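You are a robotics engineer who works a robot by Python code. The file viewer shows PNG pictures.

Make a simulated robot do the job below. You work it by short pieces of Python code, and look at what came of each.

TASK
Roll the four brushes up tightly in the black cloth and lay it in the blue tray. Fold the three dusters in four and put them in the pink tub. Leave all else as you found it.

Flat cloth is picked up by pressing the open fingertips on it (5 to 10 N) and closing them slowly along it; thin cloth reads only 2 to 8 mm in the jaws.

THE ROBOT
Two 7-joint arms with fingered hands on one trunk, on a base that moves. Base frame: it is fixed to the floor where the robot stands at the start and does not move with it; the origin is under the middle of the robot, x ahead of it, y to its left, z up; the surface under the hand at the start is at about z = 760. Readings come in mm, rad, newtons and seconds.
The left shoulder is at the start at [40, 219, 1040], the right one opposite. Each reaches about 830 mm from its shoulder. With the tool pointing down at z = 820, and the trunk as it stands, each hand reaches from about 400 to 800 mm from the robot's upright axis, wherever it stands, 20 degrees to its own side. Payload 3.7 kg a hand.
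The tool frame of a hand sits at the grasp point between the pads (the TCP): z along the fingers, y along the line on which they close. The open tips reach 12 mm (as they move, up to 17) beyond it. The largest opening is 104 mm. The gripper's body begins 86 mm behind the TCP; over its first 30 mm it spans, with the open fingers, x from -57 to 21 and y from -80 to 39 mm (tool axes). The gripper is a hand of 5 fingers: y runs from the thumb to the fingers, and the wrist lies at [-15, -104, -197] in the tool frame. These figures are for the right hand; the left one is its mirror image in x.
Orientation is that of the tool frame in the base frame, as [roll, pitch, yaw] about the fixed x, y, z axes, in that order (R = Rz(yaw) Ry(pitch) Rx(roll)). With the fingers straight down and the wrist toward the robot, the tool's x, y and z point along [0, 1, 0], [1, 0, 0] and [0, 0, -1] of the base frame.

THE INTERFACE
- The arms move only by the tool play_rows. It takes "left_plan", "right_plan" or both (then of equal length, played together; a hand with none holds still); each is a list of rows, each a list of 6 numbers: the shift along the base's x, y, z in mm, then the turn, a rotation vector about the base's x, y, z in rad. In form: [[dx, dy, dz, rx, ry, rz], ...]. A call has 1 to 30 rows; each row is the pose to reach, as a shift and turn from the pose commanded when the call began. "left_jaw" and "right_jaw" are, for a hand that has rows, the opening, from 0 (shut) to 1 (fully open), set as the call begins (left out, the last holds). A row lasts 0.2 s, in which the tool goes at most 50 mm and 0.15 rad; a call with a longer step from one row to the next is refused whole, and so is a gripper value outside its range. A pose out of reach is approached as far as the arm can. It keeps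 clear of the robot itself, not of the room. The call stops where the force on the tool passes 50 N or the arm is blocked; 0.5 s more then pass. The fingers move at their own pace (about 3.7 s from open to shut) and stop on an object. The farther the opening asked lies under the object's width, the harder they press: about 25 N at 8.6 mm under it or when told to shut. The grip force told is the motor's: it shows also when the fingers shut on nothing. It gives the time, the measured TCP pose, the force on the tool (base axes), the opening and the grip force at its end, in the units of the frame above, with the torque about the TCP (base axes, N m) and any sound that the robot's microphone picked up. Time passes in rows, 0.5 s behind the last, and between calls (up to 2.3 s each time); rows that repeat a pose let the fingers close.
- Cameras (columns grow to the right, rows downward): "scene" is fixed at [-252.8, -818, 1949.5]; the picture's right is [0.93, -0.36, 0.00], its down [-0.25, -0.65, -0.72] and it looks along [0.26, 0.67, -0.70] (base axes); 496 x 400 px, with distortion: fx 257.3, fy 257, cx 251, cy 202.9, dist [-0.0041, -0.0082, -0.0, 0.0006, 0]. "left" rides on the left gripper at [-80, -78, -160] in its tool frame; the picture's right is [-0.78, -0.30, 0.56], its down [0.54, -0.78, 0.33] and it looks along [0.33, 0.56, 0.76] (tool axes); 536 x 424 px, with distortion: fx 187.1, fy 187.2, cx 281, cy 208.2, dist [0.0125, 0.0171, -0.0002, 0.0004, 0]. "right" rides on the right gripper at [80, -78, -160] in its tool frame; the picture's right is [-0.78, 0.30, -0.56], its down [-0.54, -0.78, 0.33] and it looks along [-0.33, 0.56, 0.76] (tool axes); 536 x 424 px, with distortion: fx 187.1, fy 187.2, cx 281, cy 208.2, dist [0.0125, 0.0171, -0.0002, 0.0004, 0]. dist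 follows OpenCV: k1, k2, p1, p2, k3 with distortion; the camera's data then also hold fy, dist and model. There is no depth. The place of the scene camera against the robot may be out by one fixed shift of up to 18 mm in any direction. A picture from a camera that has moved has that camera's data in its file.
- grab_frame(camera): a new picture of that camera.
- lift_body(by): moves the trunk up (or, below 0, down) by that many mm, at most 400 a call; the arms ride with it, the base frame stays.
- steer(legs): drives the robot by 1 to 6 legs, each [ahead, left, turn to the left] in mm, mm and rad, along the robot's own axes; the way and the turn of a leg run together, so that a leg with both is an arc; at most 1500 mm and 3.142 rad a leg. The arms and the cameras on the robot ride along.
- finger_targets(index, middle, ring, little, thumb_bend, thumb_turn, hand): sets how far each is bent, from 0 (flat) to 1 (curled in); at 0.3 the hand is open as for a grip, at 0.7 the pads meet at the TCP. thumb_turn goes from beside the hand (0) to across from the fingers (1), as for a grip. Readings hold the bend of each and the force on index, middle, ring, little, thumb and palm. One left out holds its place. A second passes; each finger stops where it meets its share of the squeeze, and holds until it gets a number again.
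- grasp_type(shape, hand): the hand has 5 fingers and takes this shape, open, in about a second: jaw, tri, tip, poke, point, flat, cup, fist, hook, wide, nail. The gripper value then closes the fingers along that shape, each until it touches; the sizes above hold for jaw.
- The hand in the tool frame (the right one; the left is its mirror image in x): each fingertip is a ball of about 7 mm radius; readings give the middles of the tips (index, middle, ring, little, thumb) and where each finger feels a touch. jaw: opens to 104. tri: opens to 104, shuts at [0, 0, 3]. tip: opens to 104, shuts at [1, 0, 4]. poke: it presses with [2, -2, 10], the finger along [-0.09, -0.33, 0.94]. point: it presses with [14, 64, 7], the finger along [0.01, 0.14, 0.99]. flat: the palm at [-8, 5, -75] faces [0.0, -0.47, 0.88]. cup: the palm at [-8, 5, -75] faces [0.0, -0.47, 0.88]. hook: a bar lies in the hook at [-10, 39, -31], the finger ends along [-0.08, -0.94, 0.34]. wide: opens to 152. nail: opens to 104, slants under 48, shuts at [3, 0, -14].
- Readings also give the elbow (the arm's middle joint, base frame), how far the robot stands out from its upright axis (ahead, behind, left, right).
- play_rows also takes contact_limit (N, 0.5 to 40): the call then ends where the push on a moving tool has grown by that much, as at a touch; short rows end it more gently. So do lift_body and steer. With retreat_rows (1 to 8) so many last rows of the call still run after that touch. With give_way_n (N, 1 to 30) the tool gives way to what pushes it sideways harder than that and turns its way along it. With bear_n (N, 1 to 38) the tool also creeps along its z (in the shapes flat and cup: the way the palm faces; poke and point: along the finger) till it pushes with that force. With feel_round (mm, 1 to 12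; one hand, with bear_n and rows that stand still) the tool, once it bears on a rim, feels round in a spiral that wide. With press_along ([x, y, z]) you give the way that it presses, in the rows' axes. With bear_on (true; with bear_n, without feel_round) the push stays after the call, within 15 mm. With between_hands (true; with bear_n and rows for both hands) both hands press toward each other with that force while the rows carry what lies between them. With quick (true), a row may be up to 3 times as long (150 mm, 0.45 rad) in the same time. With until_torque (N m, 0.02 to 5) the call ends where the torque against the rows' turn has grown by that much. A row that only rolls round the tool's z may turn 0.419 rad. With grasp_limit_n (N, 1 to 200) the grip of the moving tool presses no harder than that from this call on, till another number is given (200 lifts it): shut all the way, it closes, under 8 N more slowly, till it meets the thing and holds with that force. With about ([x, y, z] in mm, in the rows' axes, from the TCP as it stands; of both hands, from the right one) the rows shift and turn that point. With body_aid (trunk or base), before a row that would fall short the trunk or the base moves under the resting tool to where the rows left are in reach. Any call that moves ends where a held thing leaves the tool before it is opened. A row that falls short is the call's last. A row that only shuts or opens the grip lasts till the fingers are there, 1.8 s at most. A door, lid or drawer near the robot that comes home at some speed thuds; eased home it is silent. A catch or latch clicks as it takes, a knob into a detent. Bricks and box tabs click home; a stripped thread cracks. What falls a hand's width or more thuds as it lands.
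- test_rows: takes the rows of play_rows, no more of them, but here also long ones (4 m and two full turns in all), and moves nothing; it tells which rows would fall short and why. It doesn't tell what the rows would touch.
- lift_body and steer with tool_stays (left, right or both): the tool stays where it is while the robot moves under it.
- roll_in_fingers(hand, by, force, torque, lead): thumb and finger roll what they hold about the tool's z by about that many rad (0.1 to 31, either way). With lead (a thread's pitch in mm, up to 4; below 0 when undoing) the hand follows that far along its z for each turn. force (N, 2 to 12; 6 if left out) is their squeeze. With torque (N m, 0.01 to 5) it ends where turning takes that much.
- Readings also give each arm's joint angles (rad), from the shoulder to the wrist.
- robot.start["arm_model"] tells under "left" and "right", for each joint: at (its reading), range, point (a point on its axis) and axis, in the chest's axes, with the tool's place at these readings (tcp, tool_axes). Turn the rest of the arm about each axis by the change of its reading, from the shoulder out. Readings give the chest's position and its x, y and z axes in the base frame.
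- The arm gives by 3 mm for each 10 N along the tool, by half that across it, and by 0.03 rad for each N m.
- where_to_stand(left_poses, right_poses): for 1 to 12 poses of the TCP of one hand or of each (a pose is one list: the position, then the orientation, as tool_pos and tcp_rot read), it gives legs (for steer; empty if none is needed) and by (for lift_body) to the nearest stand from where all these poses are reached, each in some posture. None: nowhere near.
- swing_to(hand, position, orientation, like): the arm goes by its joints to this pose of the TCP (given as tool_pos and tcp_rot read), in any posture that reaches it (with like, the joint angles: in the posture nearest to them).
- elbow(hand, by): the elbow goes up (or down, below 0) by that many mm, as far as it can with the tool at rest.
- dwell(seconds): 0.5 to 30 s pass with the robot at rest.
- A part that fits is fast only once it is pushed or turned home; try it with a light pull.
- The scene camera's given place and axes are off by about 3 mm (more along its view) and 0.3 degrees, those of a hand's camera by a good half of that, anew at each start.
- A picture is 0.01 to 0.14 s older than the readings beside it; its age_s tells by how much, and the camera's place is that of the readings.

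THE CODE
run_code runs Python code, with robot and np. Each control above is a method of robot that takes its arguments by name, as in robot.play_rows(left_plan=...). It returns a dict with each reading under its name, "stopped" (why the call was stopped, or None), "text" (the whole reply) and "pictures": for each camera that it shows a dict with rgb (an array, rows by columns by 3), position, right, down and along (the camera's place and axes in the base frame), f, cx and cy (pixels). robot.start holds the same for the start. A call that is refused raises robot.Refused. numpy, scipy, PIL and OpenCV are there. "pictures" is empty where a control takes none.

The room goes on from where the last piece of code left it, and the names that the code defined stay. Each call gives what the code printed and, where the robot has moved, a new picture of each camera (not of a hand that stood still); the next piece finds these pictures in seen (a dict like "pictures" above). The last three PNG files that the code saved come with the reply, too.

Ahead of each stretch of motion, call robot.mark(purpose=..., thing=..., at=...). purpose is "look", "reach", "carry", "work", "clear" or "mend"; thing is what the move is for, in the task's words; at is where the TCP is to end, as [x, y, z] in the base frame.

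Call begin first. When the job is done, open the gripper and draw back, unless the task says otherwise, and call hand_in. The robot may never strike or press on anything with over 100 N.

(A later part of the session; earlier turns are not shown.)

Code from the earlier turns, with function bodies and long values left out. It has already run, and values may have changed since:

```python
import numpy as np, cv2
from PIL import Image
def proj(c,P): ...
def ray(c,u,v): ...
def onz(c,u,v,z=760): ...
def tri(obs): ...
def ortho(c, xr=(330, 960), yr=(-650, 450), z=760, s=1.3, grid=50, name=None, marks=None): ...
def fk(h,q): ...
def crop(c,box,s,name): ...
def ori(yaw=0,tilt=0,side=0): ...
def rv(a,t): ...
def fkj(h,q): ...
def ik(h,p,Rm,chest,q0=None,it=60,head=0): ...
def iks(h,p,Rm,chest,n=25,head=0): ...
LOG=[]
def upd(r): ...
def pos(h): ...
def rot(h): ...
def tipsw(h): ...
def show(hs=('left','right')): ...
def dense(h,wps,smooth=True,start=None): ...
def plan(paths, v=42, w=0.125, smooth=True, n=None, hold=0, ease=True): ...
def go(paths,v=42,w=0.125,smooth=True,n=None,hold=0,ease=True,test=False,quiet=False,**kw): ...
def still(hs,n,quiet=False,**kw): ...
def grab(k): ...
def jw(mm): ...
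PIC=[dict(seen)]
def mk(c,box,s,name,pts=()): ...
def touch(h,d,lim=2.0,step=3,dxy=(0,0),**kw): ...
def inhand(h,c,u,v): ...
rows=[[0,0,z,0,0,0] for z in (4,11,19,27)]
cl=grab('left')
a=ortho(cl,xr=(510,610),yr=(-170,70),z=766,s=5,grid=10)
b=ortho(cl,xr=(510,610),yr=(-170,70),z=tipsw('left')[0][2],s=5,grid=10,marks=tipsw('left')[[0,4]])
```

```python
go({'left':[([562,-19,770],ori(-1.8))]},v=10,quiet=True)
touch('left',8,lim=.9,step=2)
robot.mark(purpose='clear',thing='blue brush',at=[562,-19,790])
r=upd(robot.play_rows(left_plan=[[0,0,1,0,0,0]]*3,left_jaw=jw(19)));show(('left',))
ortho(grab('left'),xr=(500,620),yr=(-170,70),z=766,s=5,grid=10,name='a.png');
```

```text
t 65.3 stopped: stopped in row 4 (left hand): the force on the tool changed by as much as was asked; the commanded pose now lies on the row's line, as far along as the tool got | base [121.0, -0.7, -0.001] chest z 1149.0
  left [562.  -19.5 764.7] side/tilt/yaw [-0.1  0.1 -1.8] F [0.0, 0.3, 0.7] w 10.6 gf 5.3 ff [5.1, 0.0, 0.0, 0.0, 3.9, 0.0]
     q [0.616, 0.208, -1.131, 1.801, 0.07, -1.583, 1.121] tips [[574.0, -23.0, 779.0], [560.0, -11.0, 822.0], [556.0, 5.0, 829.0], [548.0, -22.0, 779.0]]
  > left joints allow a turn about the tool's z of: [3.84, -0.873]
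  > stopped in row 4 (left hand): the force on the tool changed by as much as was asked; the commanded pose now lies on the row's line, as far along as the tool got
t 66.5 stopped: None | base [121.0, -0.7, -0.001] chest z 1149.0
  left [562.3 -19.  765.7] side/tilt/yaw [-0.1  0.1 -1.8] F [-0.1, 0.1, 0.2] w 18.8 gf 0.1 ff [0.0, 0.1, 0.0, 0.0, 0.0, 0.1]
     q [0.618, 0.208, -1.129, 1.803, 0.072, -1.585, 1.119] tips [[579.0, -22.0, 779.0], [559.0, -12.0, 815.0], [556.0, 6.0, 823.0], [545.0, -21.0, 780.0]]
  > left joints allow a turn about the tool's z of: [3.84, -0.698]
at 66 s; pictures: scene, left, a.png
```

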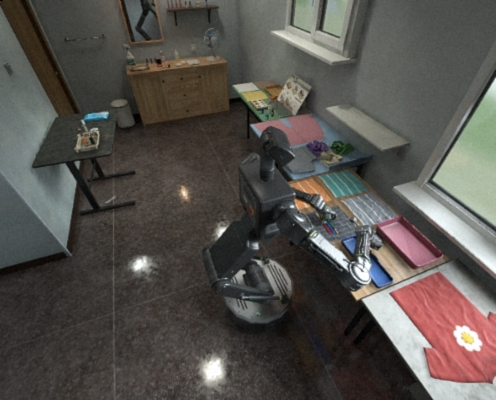

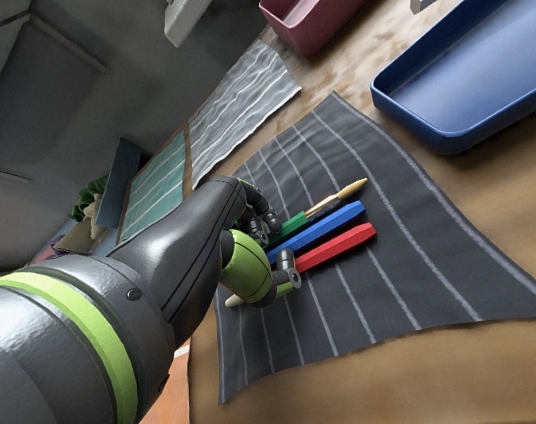

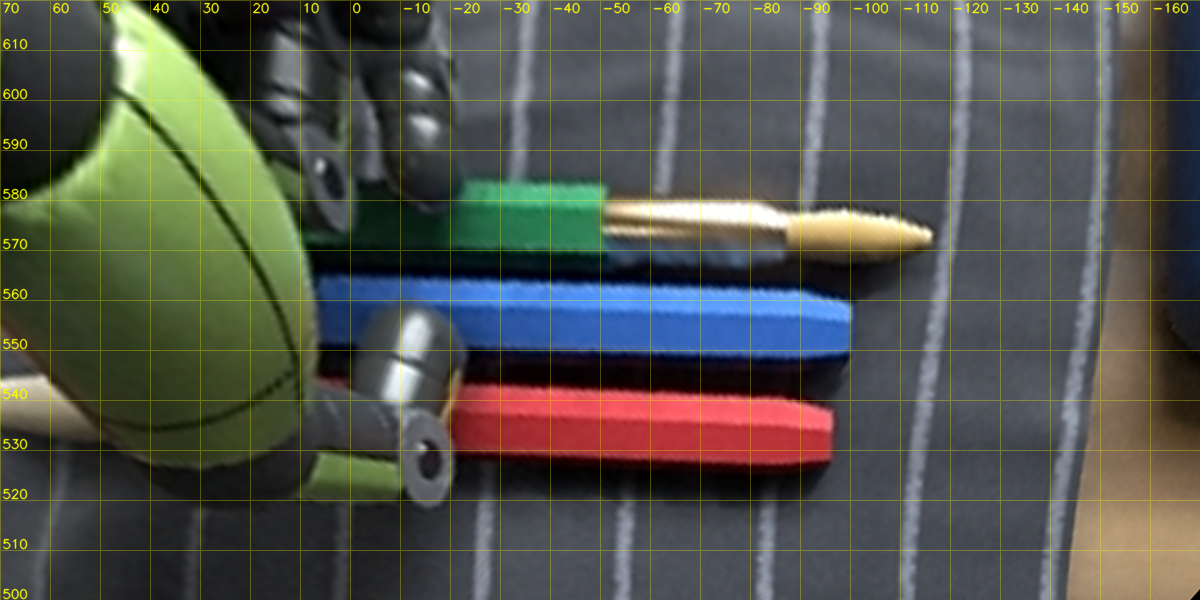

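```python
robot.mark(purpose='carry',thing='white brush to the black cloth',at=[567,-34,762])
pl=pos('left')
r=go({'left':[(pl+[0,0,22],None),([540,70,803],None),([500,205,815],ori(-15))],
      'right':[([628,-283,810],None),([600,-170,806],None),([569,-34,786],ori(-2))]},v=40)
cr=grab('right')
a=ortho(cr,xr=(510,610),yr=(-130,110),z=766,s=5,grid=10)
b=ortho(cr,xr=(510,610),yr=(-130,110),z=tipsw('right')[0][2]+1,s=5,grid=10,marks=tipsw('right')[[0,4]]);Image.fromarray(np.vstack([a,b])).save('a.png')
```

```text
t 69.4 stopped: None | base [121.0, -0.7, -0.001] chest z 1148.4
  left [500.3 205.7 815. ] side/tilt/yaw [  0.1  -0.3 -15.1] F [0.0, -0.2, 0.0] w 19.2 gf 0.1 ff [0.1, 0.0, 0.0, 0.0, 0.0, 0.0]
     q [0.4, 1.077, -0.824, 2.342, 0.513, -1.189, 0.86] tips [[515.0, 199.0, 828.0], [498.0, 215.0, 862.0], [500.0, 231.0, 870.0], [483.0, 207.0, 829.0]]
  right [569.1 -33.3 786.6] side/tilt/yaw [-0.1  0.2 -1.8] F [0.0, 0.3, 0.0] w 10.6 gf 4.8 ff [4.0, 0.0, 0.1, 0.1, 3.5, 0.0]
     q [0.916, 0.426, -1.395, 1.918, 0.339, -1.566, 1.415] tips [[581.0, -30.0, 800.0], [566.0, -42.0, 843.0], [563.0, -58.0, 850.0], [555.0, -29.0, 802.0]]
  > left joints allow a turn about the tool's z of: [4.014, -0.873]
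  > right joints allow a turn about the tool's z of: [1.745, -4.014]
at 69 s; pictures: scene, right, left, a.png
```

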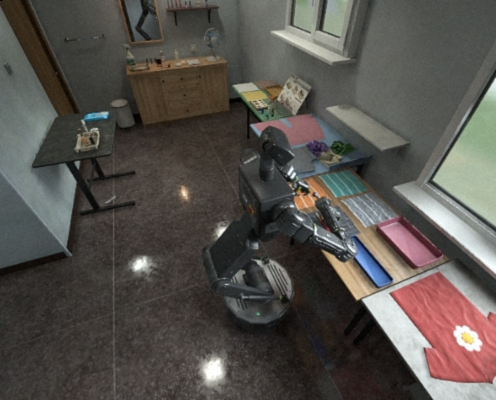

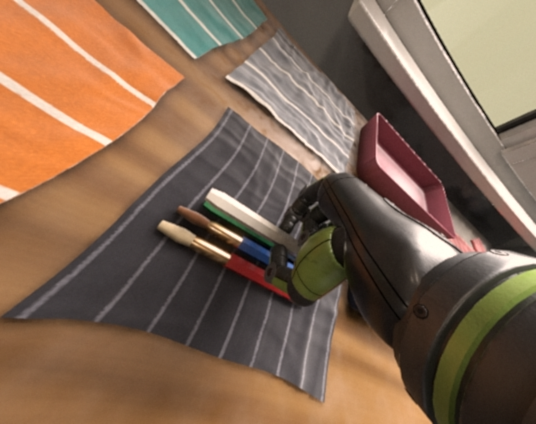

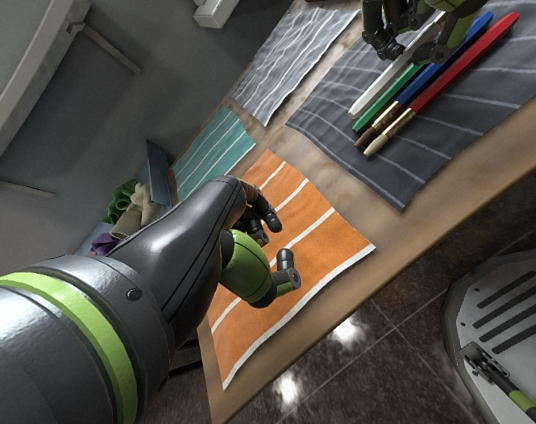

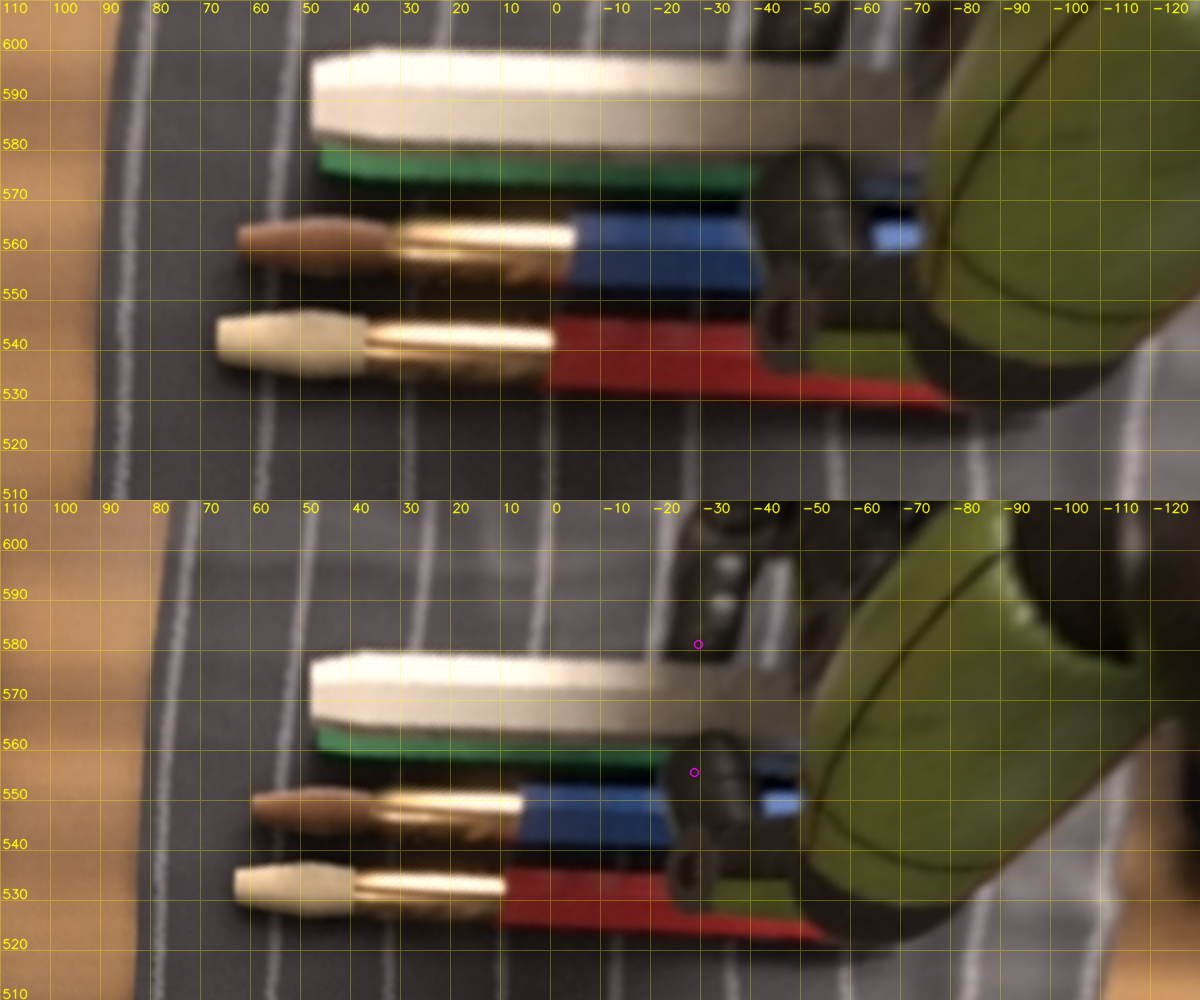

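```python
go({'right':[([568,-34,769],ori(-1.9))]},v=10,quiet=True)
touch('right',8,lim=.9,step=2)
robot.mark(purpose='clear',thing='white brush',at=[520,-150,800])
r=upd(robot.play_rows(right_plan=[[0,0,1,0,0,0]]*3,right_jaw=jw(20)));show(('right',))
ortho(grab('right'),xr=(500,620),yr=(-130,110),z=768,s=5,grid=10,name='a.png');
```

```text
t 71.9 stopped: stopped in row 4 (right hand): the force on the tool changed by as much as was asked; the commanded pose now lies on the row's line, as far along as the tool got | base [121.0, -0.7, -0.001] chest z 1149.9
  right [568.5 -34.2 763.8] side/tilt/yaw [ 0.  -0.3 -1.8] F [-0.3, 0.4, 1.4] w 10.8 gf 5.0 ff [4.3, 0.0, 0.0, 0.0, 4.7, 0.0]
     q [0.888, 0.429, -1.435, 1.88, 0.288, -1.504, 1.442] tips [[579.0, -31.0, 778.0], [564.0, -43.0, 820.0], [562.0, -59.0, 827.0], [555.0, -30.0, 779.0]]
  > right joints allow a turn about the tool's z of: [1.745, -4.014]
  > stopped in row 4 (right hand): the force on the tool changed by as much as was asked; the commanded pose now lies on the row's line, as far along as the tool got
t 73.0 stopped: None | base [121.1, -0.7, -0.001] chest z 1149.9
  right [567.5 -34.4 764.8] side/tilt/yaw [ 0.  -0.4 -1.8] F [0.1, 0.3, 0.1] w 20.1 gf 0.0 ff [0.0, 0.0, 0.0, 0.0, 0.0, 0.0]
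     q [0.888, 0.429, -1.435, 1.885, 0.288, -1.51, 1.443] tips [[585.0, -32.0, 779.0], [563.0, -44.0, 816.0], [560.0, -59.0, 825.0], [550.0, -31.0, 780.0]]
  > right joints allow a turn about the tool's z of: [1.745, -4.014]
at 73 s; pictures: scene, right, a.png
```

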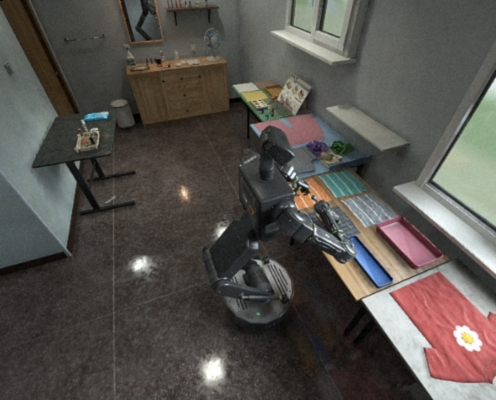

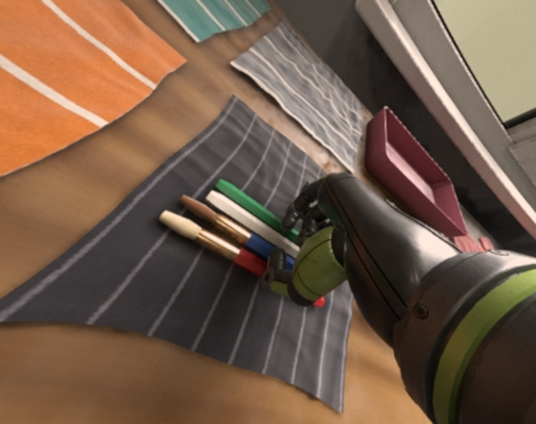

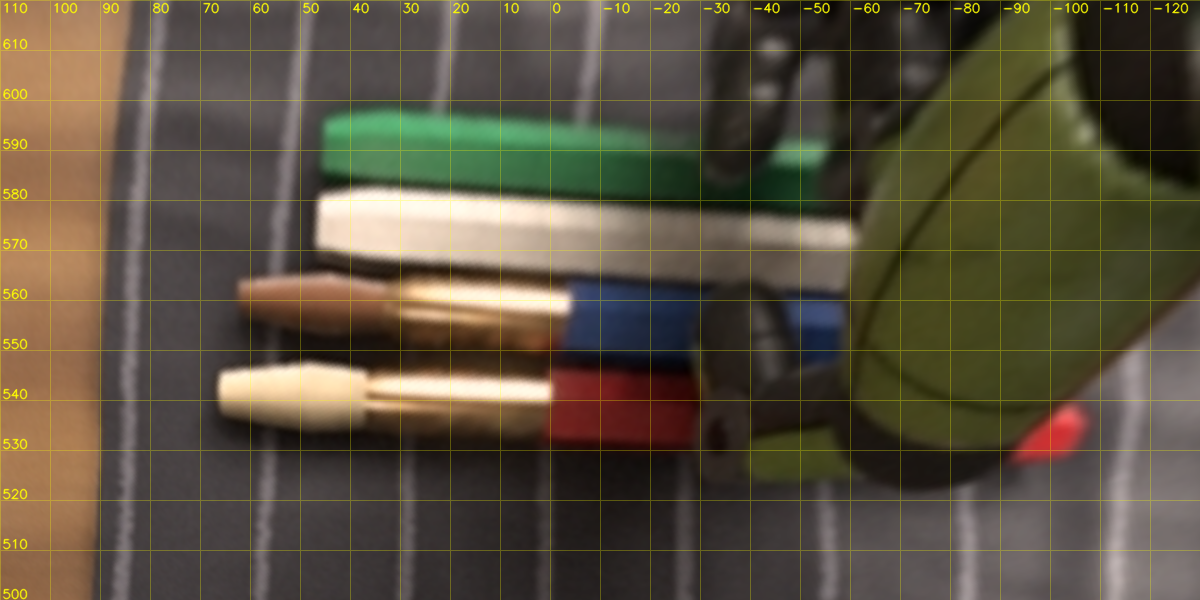

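```python
robot.mark(purpose='reach',thing='near edge of the black cloth',at=[490,-115,772])
pr=pos('right')
r=go({'right':[(pr+[0,0,24],None),([545,-70,803],None),([500,-118,812],ori(12,-3))]},v=35)
for h in ('left','right'): upd(robot.grasp_type(shape='jaw',hand=h))
for yw in (0,8,15):
    print(yw);go({'left':[([490,68,790],ori(-yw,-3)),([490,68,772],None),([600,68,810],ori(-yw,45))],'right':[([488,-115,790],ori(yw,-3)),([488,-115,772],None),([600,-115,810],ori(yw,45))]},test=True)
cr=grab('right');cl=grab('left');PIC.append({'left':cl,'right':cr})
ortho(cr,xr=(440,640),yr=(-170,130),z=760,s=4,grid=10,name='a.png')
ortho(cl,xr=(440,640),yr=(-170,130),z=761,s=4,grid=10,name='b.png');
```

```text
t 74.7 stopped: None | base [121.0, -0.7, -0.001] chest z 1150.5
  right [ 500.  -117.7  811.8] side/tilt/yaw [ 0.1 -2.8 11.8] F [0.0, 0.6, 0.2] w 20.7 gf 0.0 ff [0.0, 0.1, 0.0, 0.0, 0.0, 0.1]
     q [0.874, 0.853, -1.433, 2.334, 0.307, -1.374, 1.297] tips [[516.0, -112.0, 827.0], [495.0, -127.0, 859.0], [496.0, -145.0, 866.0], [481.0, -119.0, 826.0]]
  > right joints allow a turn about the tool's z of: [0.698, -4.363]
0
15 rows every row is in reach
left fingertips at the last pose, as now bent (base frame): [[640.0, 62.0, 767.0], [639.0, 79.0, 766.0], [642.0, 95.0, 769.0], [650.0, 111.0, 784.0], [557.0, 68.0, 851.0]]
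right fingertips at the last pose, as now bent (base frame): [[639.0, -109.0, 767.0], [636.0, -126.0, 769.0], [637.0, -143.0, 772.0], [646.0, -158.0, 786.0], [557.0, -114.0, 850.0]]
8
15 rows every row is in reach
left fingertips at the last pose, as now bent (base frame): [[638.0, 57.0, 767.0], [640.0, 74.0, 766.0], [645.0, 89.0, 769.0], [656.0, 104.0, 784.0], [557.0, 74.0, 851.0]]
right fingertips at the last pose, as now bent (base frame): [[638.0, -104.0, 767.0], [638.0, -121.0, 767.0], [642.0, -138.0, 770.0], [654.0, -151.0, 784.0], [557.0, -120.0, 850.0]]
15
15 rows every row is in reach
left fingertips at the last pose, as now bent (base frame): [[637.0, 52.0, 767.0], [640.0, 69.0, 766.0], [647.0, 83.0, 769.0], [660.0, 97.0, 784.0], [558.0, 79.0, 851.0]]
right fingertips at the last pose, as now bent (base frame): [[637.0, -99.0, 767.0], [640.0, -116.0, 766.0], [646.0, -132.0, 769.0], [659.0, -144.0, 784.0], [559.0, -126.0, 850.0]]
at 77 s; pictures: scene, right, left, a.png, b.png
```

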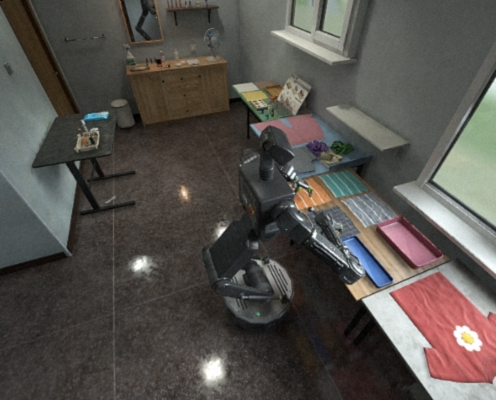

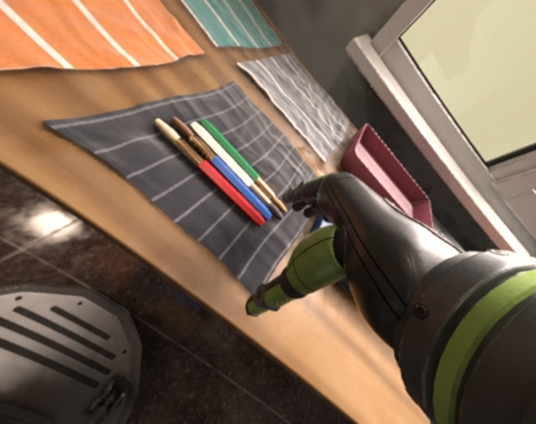

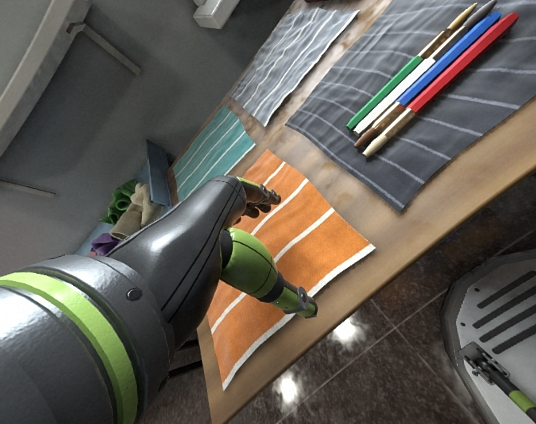

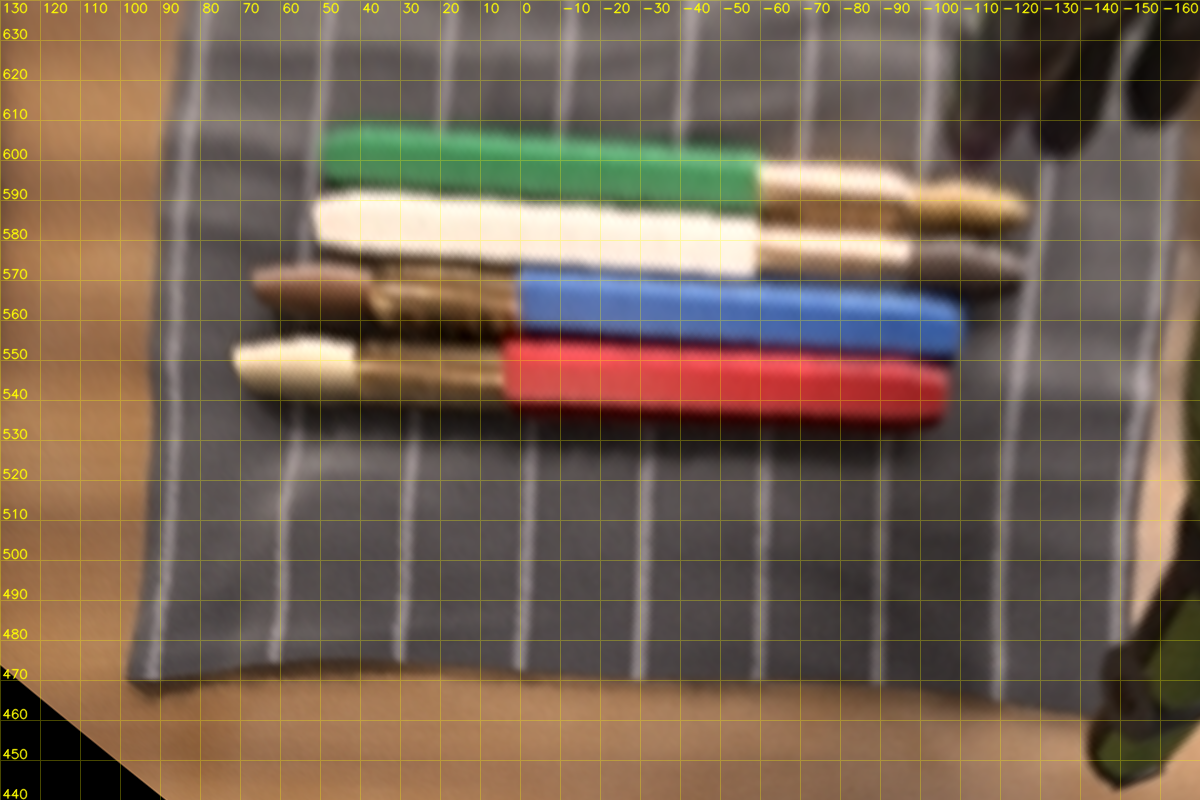

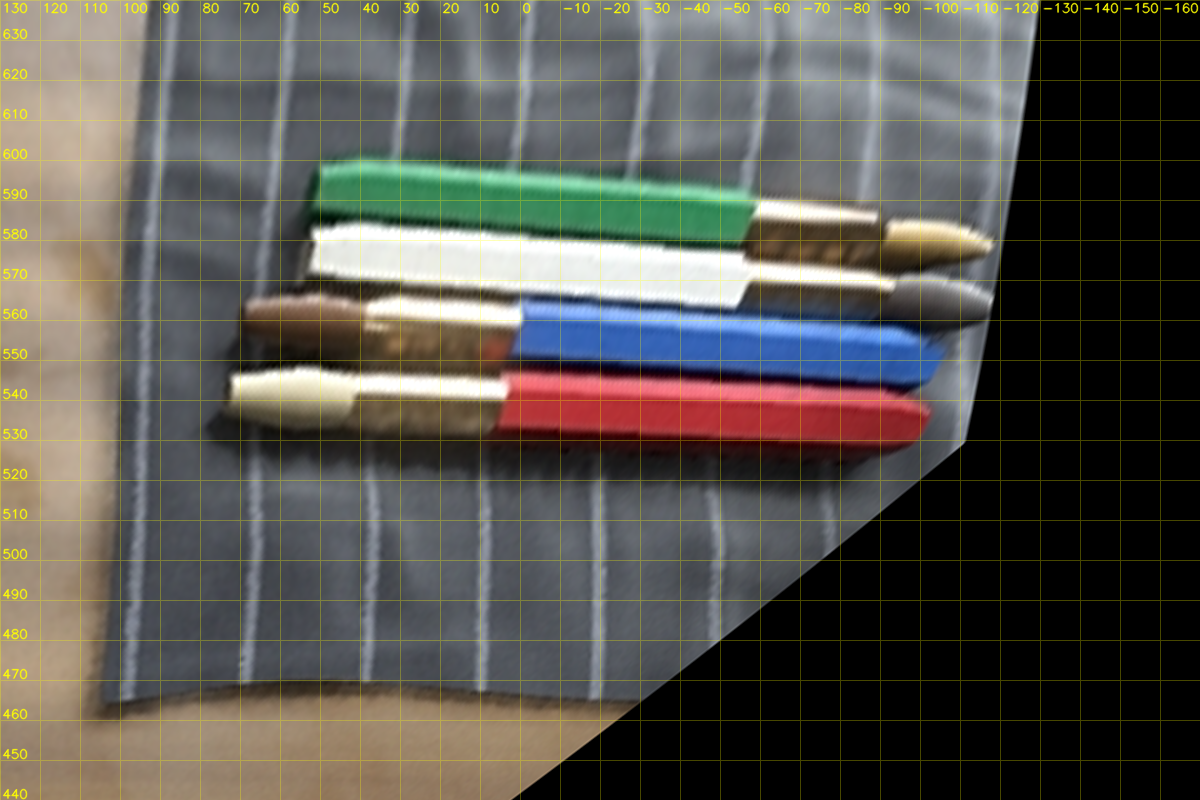

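```python
robot.mark(purpose='reach',thing='near edge of the black cloth',at=[495,68,772])
r=go({'left':[([496,100,812],ori(-15,-3)),([495,68,790],ori(-15,-3))],'right':[([494,-116,810],ori(14,-3)),([492,-116,788],ori(15,-3))]},n=12,left_jaw=jw(34),right_jaw=jw(34),grasp_limit_n=200)
cr=grab('right');cl=grab('left')
a=ortho(cl,xr=(440,570),yr=(-10,130),z=760,s=4.6,grid=10,marks=tipsw('left'))
b=ortho(cr,xr=(440,570),yr=(-180,-40),z=759,s=4.6,grid=10,marks=tipsw('right'));Image.fromarray(np.hstack([a,b])).save('a.png')
```

```text
t 80.3 stopped: None | base [121.0, -0.7, -0.001] chest z 1150.5
  left [495.1  68.3 790.4] side/tilt/yaw [  0.1  -3.1 -15. ] F [-0.2, -0.5, -0.2] w 33.4 gf 0.1 ff [0.1, 0.0, 0.0, 0.1, 0.0, 0.0]
     q [0.436, 0.579, -1.04, 2.251, 0.127, -1.478, 0.93] tips [[517.0, 57.0, 788.0], [521.0, 72.0, 788.0], [525.0, 88.0, 792.0], [472.0, 75.0, 786.0]]
  right [ 492.4 -116.1  787.8] side/tilt/yaw [ 0.  -3.  14.7] F [0.1, 0.5, 0.1] w 34.6 gf 0.1 ff [0.0, 0.0, 0.0, 0.1, 0.1, 0.1]
     q [0.819, 0.859, -1.466, 2.304, 0.232, -1.297, 1.276] tips [[515.0, -104.0, 785.0], [518.0, -120.0, 786.0], [523.0, -137.0, 790.0], [469.0, -123.0, 783.0]]
  > left joints allow a turn about the tool's z of: [4.363, -1.047]
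  > right joints allow a turn about the tool's z of: [0.873, -4.363]
at 80 s; pictures: scene, right, left, a.png
```

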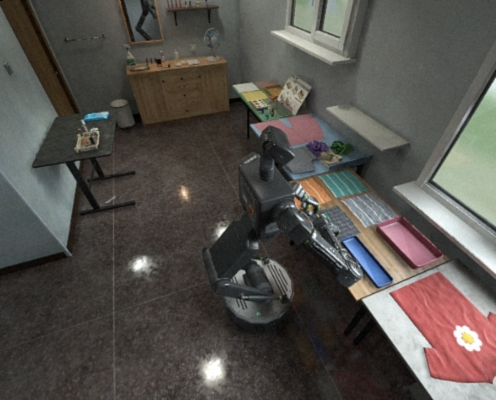

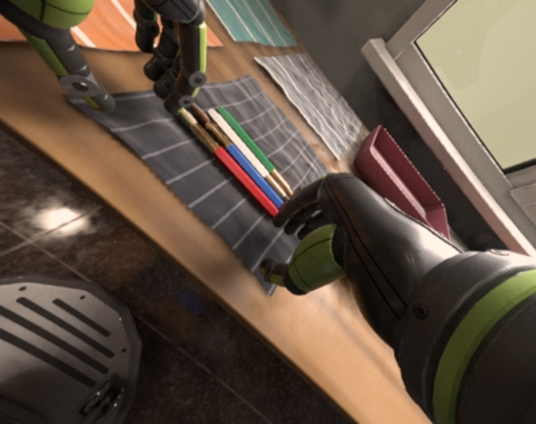

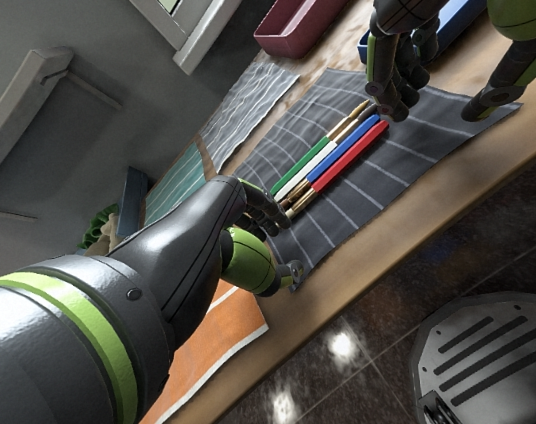

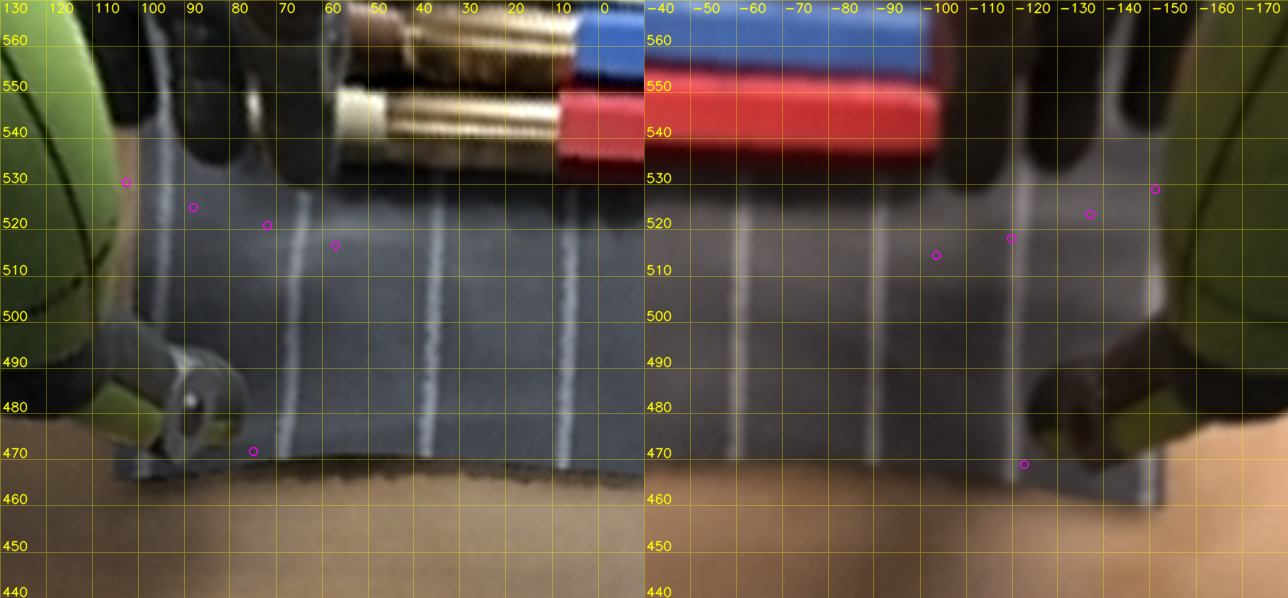

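```python
r=go({'left':[([497,68,774],ori(-15,-.5))],'right':[([492.5,-116,772],ori(15,-.5))]},v=9,quiet=True)
still(('left','right'),5,bear_n=7)
r=still(('left','right'),10,bear_n=7,left_jaw=0,right_jaw=0)
cr=grab('right');cl=grab('left')
mk(cl,(200,150,400,330),5,'c.png');mk(cr,(160,150,360,330),5,'d.png')
```

```text
t 82.6 stopped: None | base [121.0, -0.7, -0.001] chest z 1149.9
  left [496.4  67.8 770.7] side/tilt/yaw [ -0.1  -0.6 -15.1] F [-0.2, -0.7, 6.1] w 33.6 gf 0.0 ff [0.0, 0.1, 0.1, 0.0, 2.3, 0.1]
     q [0.443, 0.576, -1.058, 2.187, 0.159, -1.442, 0.932] tips [[518.0, 57.0, 767.0], [522.0, 71.0, 767.0], [526.0, 87.0, 771.0], [473.0, 74.0, 768.0]]
  right [ 492.8 -115.6  770.1] side/tilt/yaw [ 0.2 -0.7 15.2] F [-0.3, -0.8, 8.0] w 33.8 gf 0.1 ff [0.0, 0.0, 0.0, 0.0, 3.3, 0.0]
     q [0.808, 0.843, -1.471, 2.246, 0.262, -1.258, 1.25] tips [[515.0, -103.0, 766.0], [518.0, -119.0, 767.0], [524.0, -136.0, 771.0], [469.0, -122.0, 767.0]]
  > left joints allow a turn about the tool's z of: [4.189, -1.222]
  > right joints allow a turn about the tool's z of: [0.873, -4.363]
t 87.1 stopped: None | base [121.0, -0.7, -0.001] chest z 1149.9
  left [497.2  68.2 770.7] side/tilt/yaw [  0.   -0.6 -15.1] F [0.5, 0.9, 5.1] w 0.0 gf 25.1 ff [0.0, 0.1, 0.0, 0.0, 0.0, 0.0]
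     q [0.443, 0.574, -1.056, 2.185, 0.159, -1.443, 0.929] tips [[499.0, 61.0, 766.0], [497.0, 76.0, 766.0], [504.0, 93.0, 771.0], [495.0, 68.0, 769.0]]
  right [ 492.6 -116.   769.2] side/tilt/yaw [ 0.  -1.1 15.2] F [-0.9, -1.5, 9.2] w 0.0 gf 24.7 ff [0.0, 0.0, 0.0, 0.0, 0.1, 0.0]
     q [0.801, 0.843, -1.471, 2.246, 0.248, -1.26, 1.253] tips [[493.0, -109.0, 765.0], [495.0, -125.0, 765.0], [500.0, -143.0, 768.0], [497.0, -115.0, 768.0]]
  > left joints allow a turn about the tool's z of: [4.189, -1.222]
  > right joints allow a turn about the tool's z of: [0.873, -4.363]
at 87 s; pictures: scene, right, left, c.png, d.png
```

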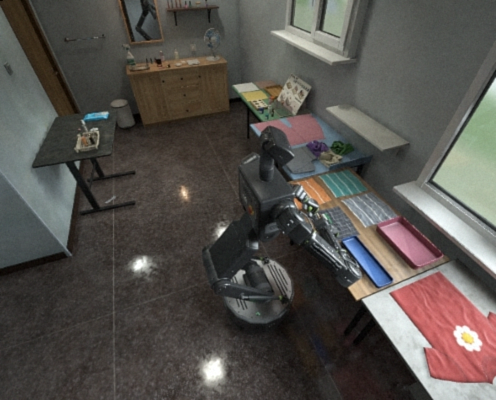

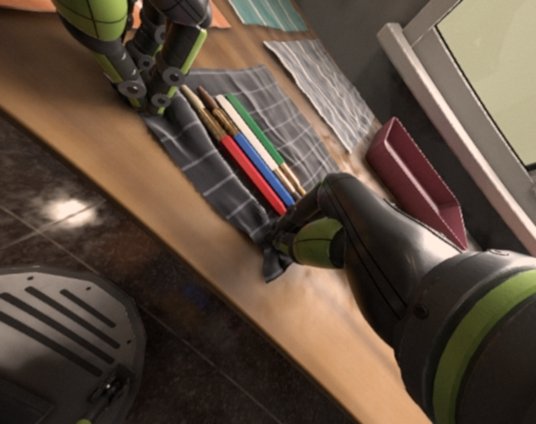

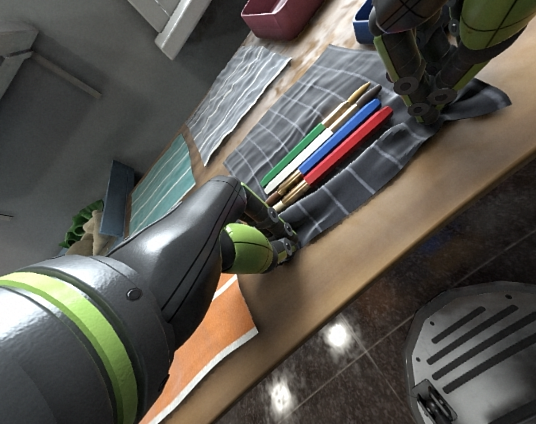

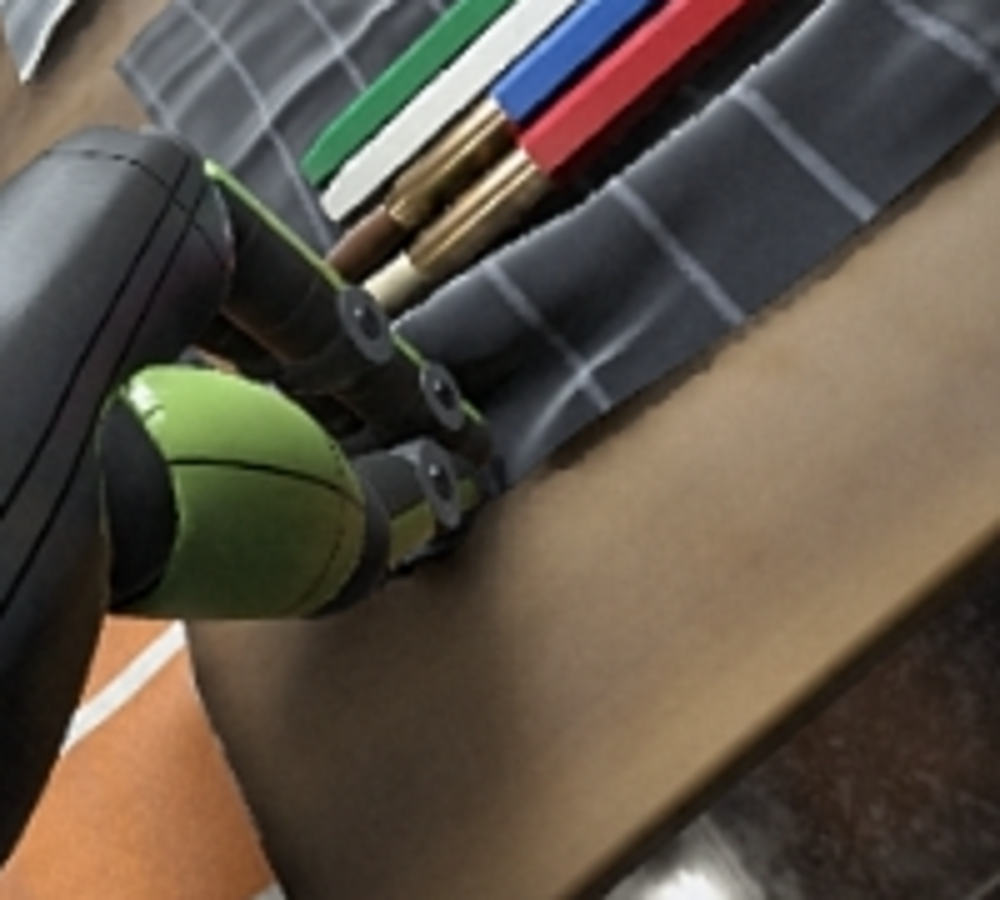

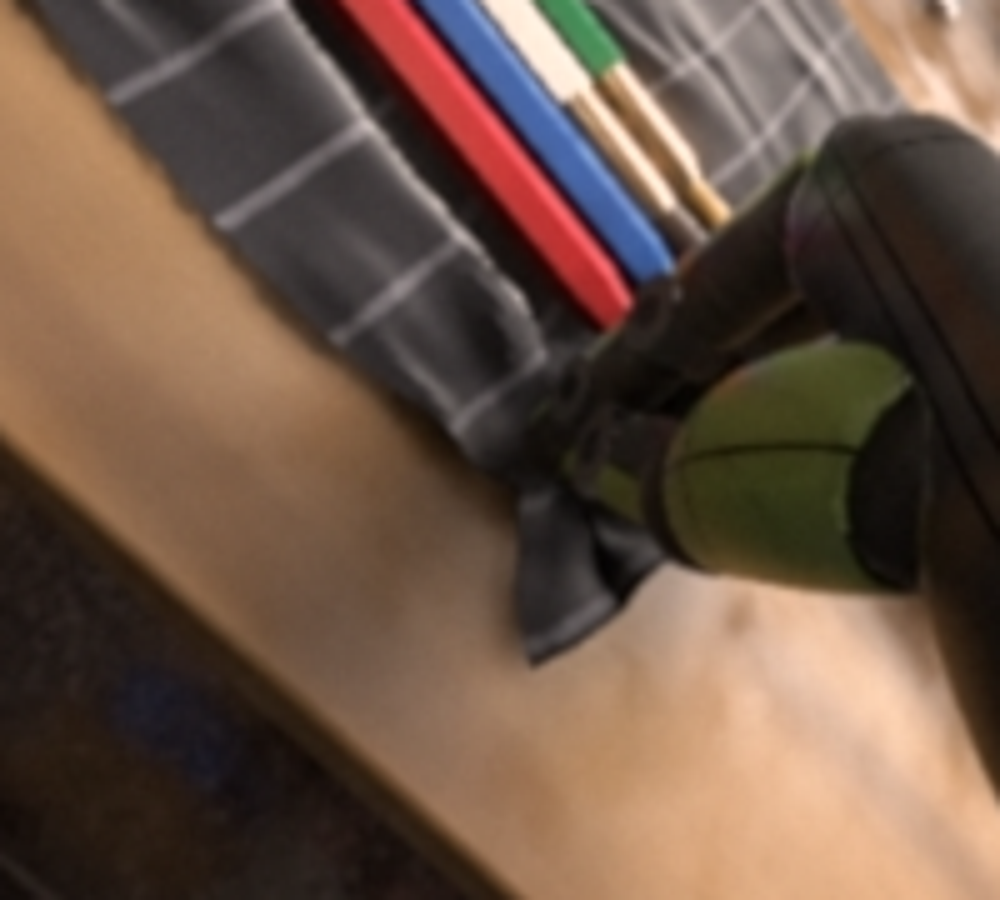

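```python
robot.mark(purpose='work',thing='black cloth: fold the near edge over the brushes',at=[585,68,790])
pl,pr=pos('left'),pos('right')
r=go({'left':[(pl+[1,0,10],None),(pl+[8,0,27],ori(-15,8))],'right':[(pr+[1,0,11],None),(pr+[8,0,28],ori(15,8))]},v=9,w=.05)
cr=grab('right');cl=grab('left')
mk(cl,(200,40,530,330),4,'c.png');mk(cr,(70,40,400,330),4,'d.png')
```

```text
t 88.8 stopped: None | base [121.0, -0.7, -0.001] chest z 1150.1
  left [505.  68. 794.] side/tilt/yaw [  0.    7.9 -15. ] F [-0.1, -0.2, 0.3] w 0.0 gf 24.8 ff [0.0, 0.0, 0.0, 0.0, 0.0, 0.0]
     q [0.555, 0.508, -0.986, 2.142, 0.387, -1.616, 0.867] tips [[507.0, 61.0, 789.0], [505.0, 76.0, 790.0], [511.0, 93.0, 794.0], [503.0, 68.0, 792.0]]
  right [ 501.1 -115.9  793.4] side/tilt/yaw [ 0.   8.7 15. ] F [0.0, 0.3, 0.2] w 0.0 gf 2.9 ff [0.0, 0.0, 0.0, 0.0, 0.0, 0.1]
     q [0.929, 0.796, -1.403, 2.197, 0.588, -1.365, 1.141] tips [[500.0, -109.0, 789.0], [504.0, -127.0, 791.0], [512.0, -142.0, 792.0], [503.0, -117.0, 793.0]]
  > left joints allow a turn about the tool's z of: [4.014, -0.524]
  > right joints allow a turn about the tool's z of: [1.745, -4.014]
at 89 s; pictures: scene, right, left, c.png, d.png
```

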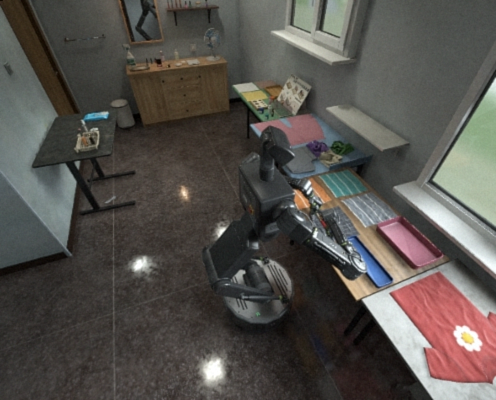

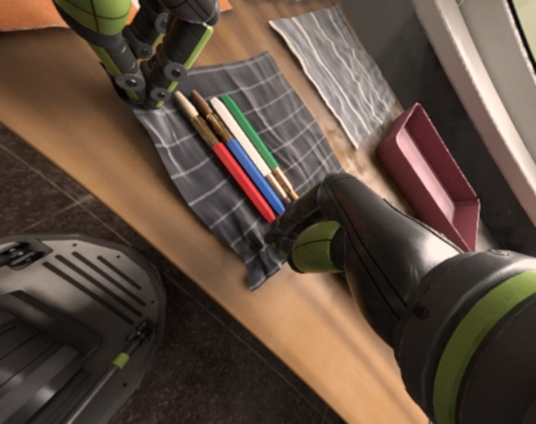

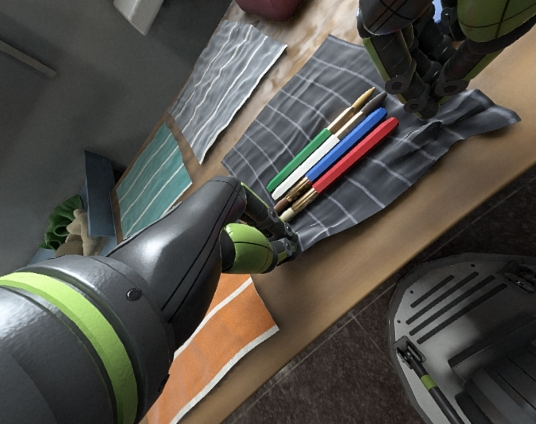

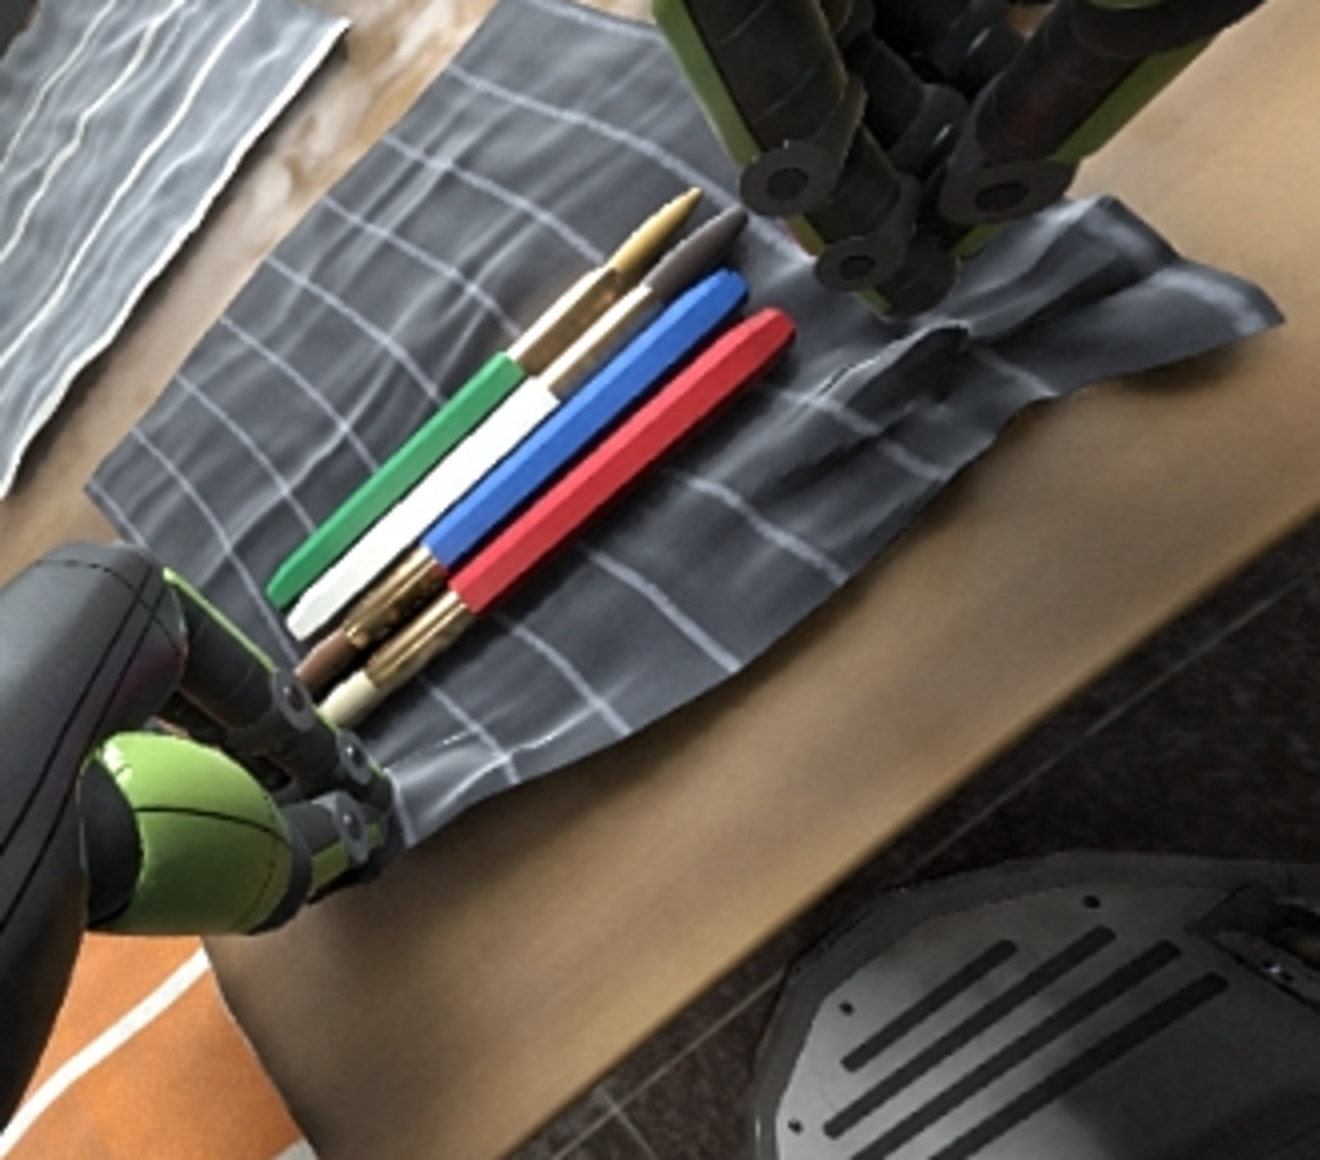

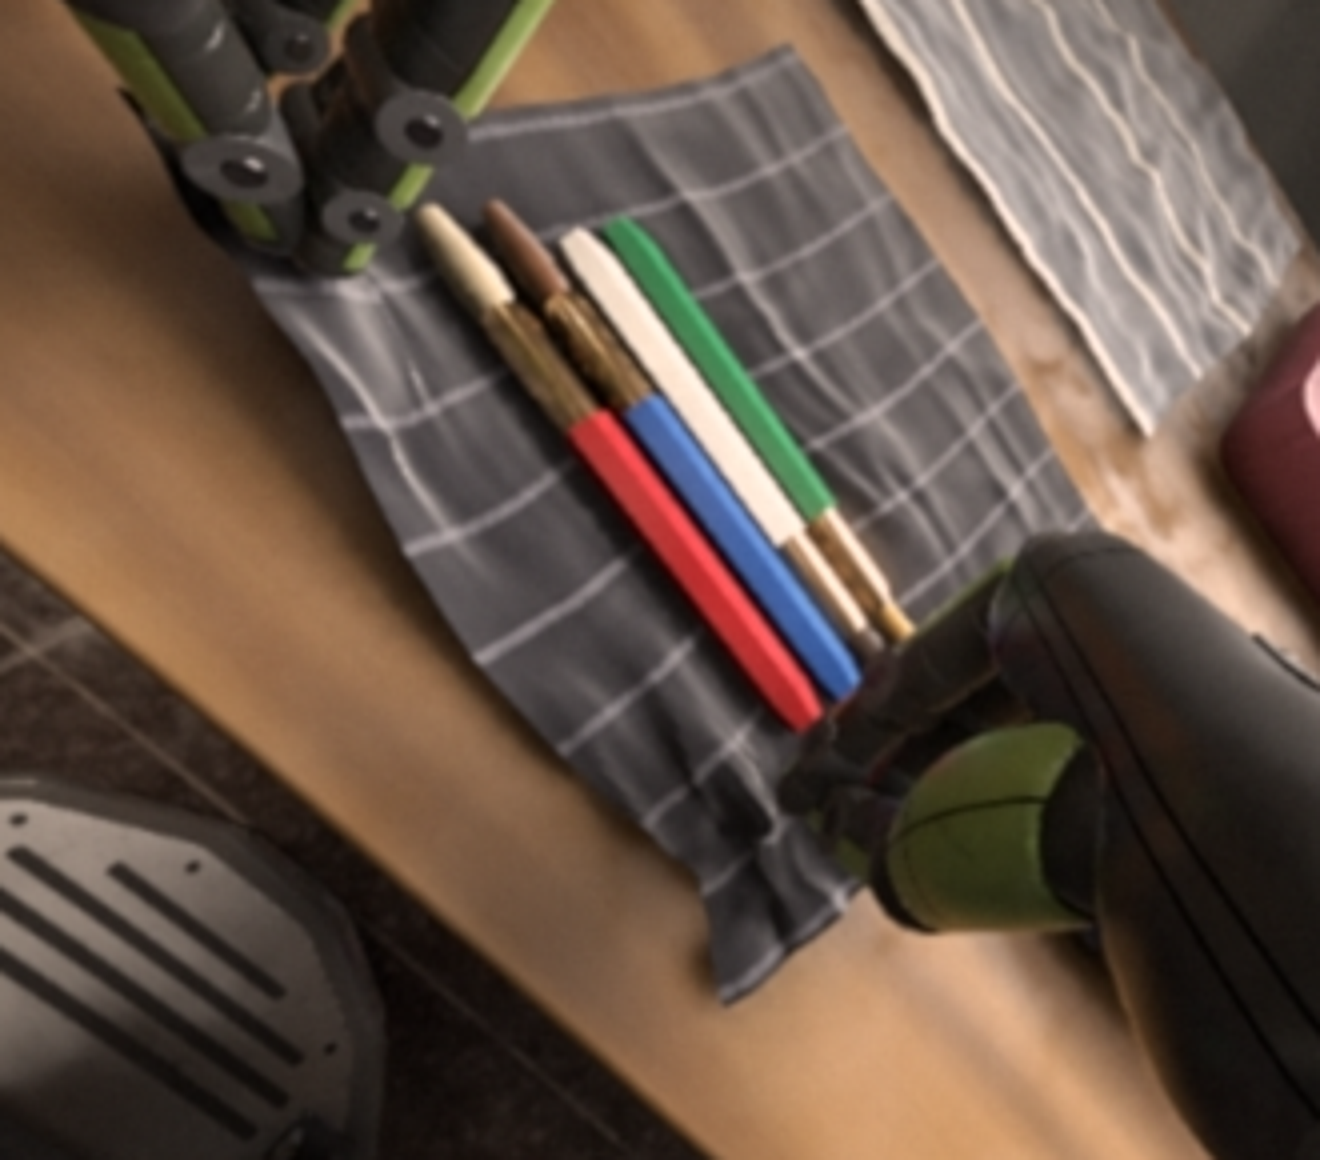

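```python
ortho(cr,xr=(430,600),yr=(-180,130),z=760,s=4,grid=10,name='a.png',marks=tipsw('right'))
ortho(cl,xr=(430,600),yr=(-180,130),z=760,s=4,grid=10,name='b.png',marks=tipsw('right'))
for l in LOG[-3:]: print(l['left_fingertips'],l['left_bend'],'\n',l['right_fingertips'],l['right_bend'])
```

```text
[[-5.2, 23.5, 3.7], [10.2, 23.8, 4.1], [26.8, 23.8, -0.2], [42.2, 25.8, -12.6], [0.0, -24.3, 2.5]] [0.57, 0.57, 0.57, 0.57, 0.57, 1.0] 
 [[6.4, 24.4, 4.2], [-10.2, 23.8, 3.1], [-28.1, 24.8, -0.6], [-43.1, 27.0, -11.7], [-0.4, -24.4, 2.3]] [0.57, 0.57, 0.57, 0.56, 0.57, 1.0]
[[-6.7, 4.1, 4.6], [7.9, -2.0, 4.3], [26.0, -0.3, 0.0], [43.6, 1.5, -12.4], [-0.6, -2.1, 1.9]] [0.68, 0.72, 0.72, 0.72, 0.7, 1.0] 
 [[6.9, 1.9, 4.6], [-9.6, -0.3, 4.4], [-27.9, -0.4, 0.8], [-43.1, 2.0, -11.4], [-0.4, 4.3, 1.0]] [0.7, 0.72, 0.72, 0.72, 0.7, 1.0]
[[-6.7, 4.1, 4.6], [7.9, -2.0, 4.3], [26.0, -0.3, 0.0], [43.6, 1.5, -12.4], [-0.6, -2.1, 1.9]] [0.68, 0.72, 0.72, 0.72, 0.7, 1.0] 
 [[7.4, 1.6, 4.2], [-11.6, 0.1, 2.8], [-28.0, 4.3, 0.3], [-42.1, 4.9, -12.3], [-1.7, 1.6, -0.1]] [0.71, 0.72, 0.71, 0.71, 0.73, 1.0]
at 89 s; pictures: a.png, b.png
```

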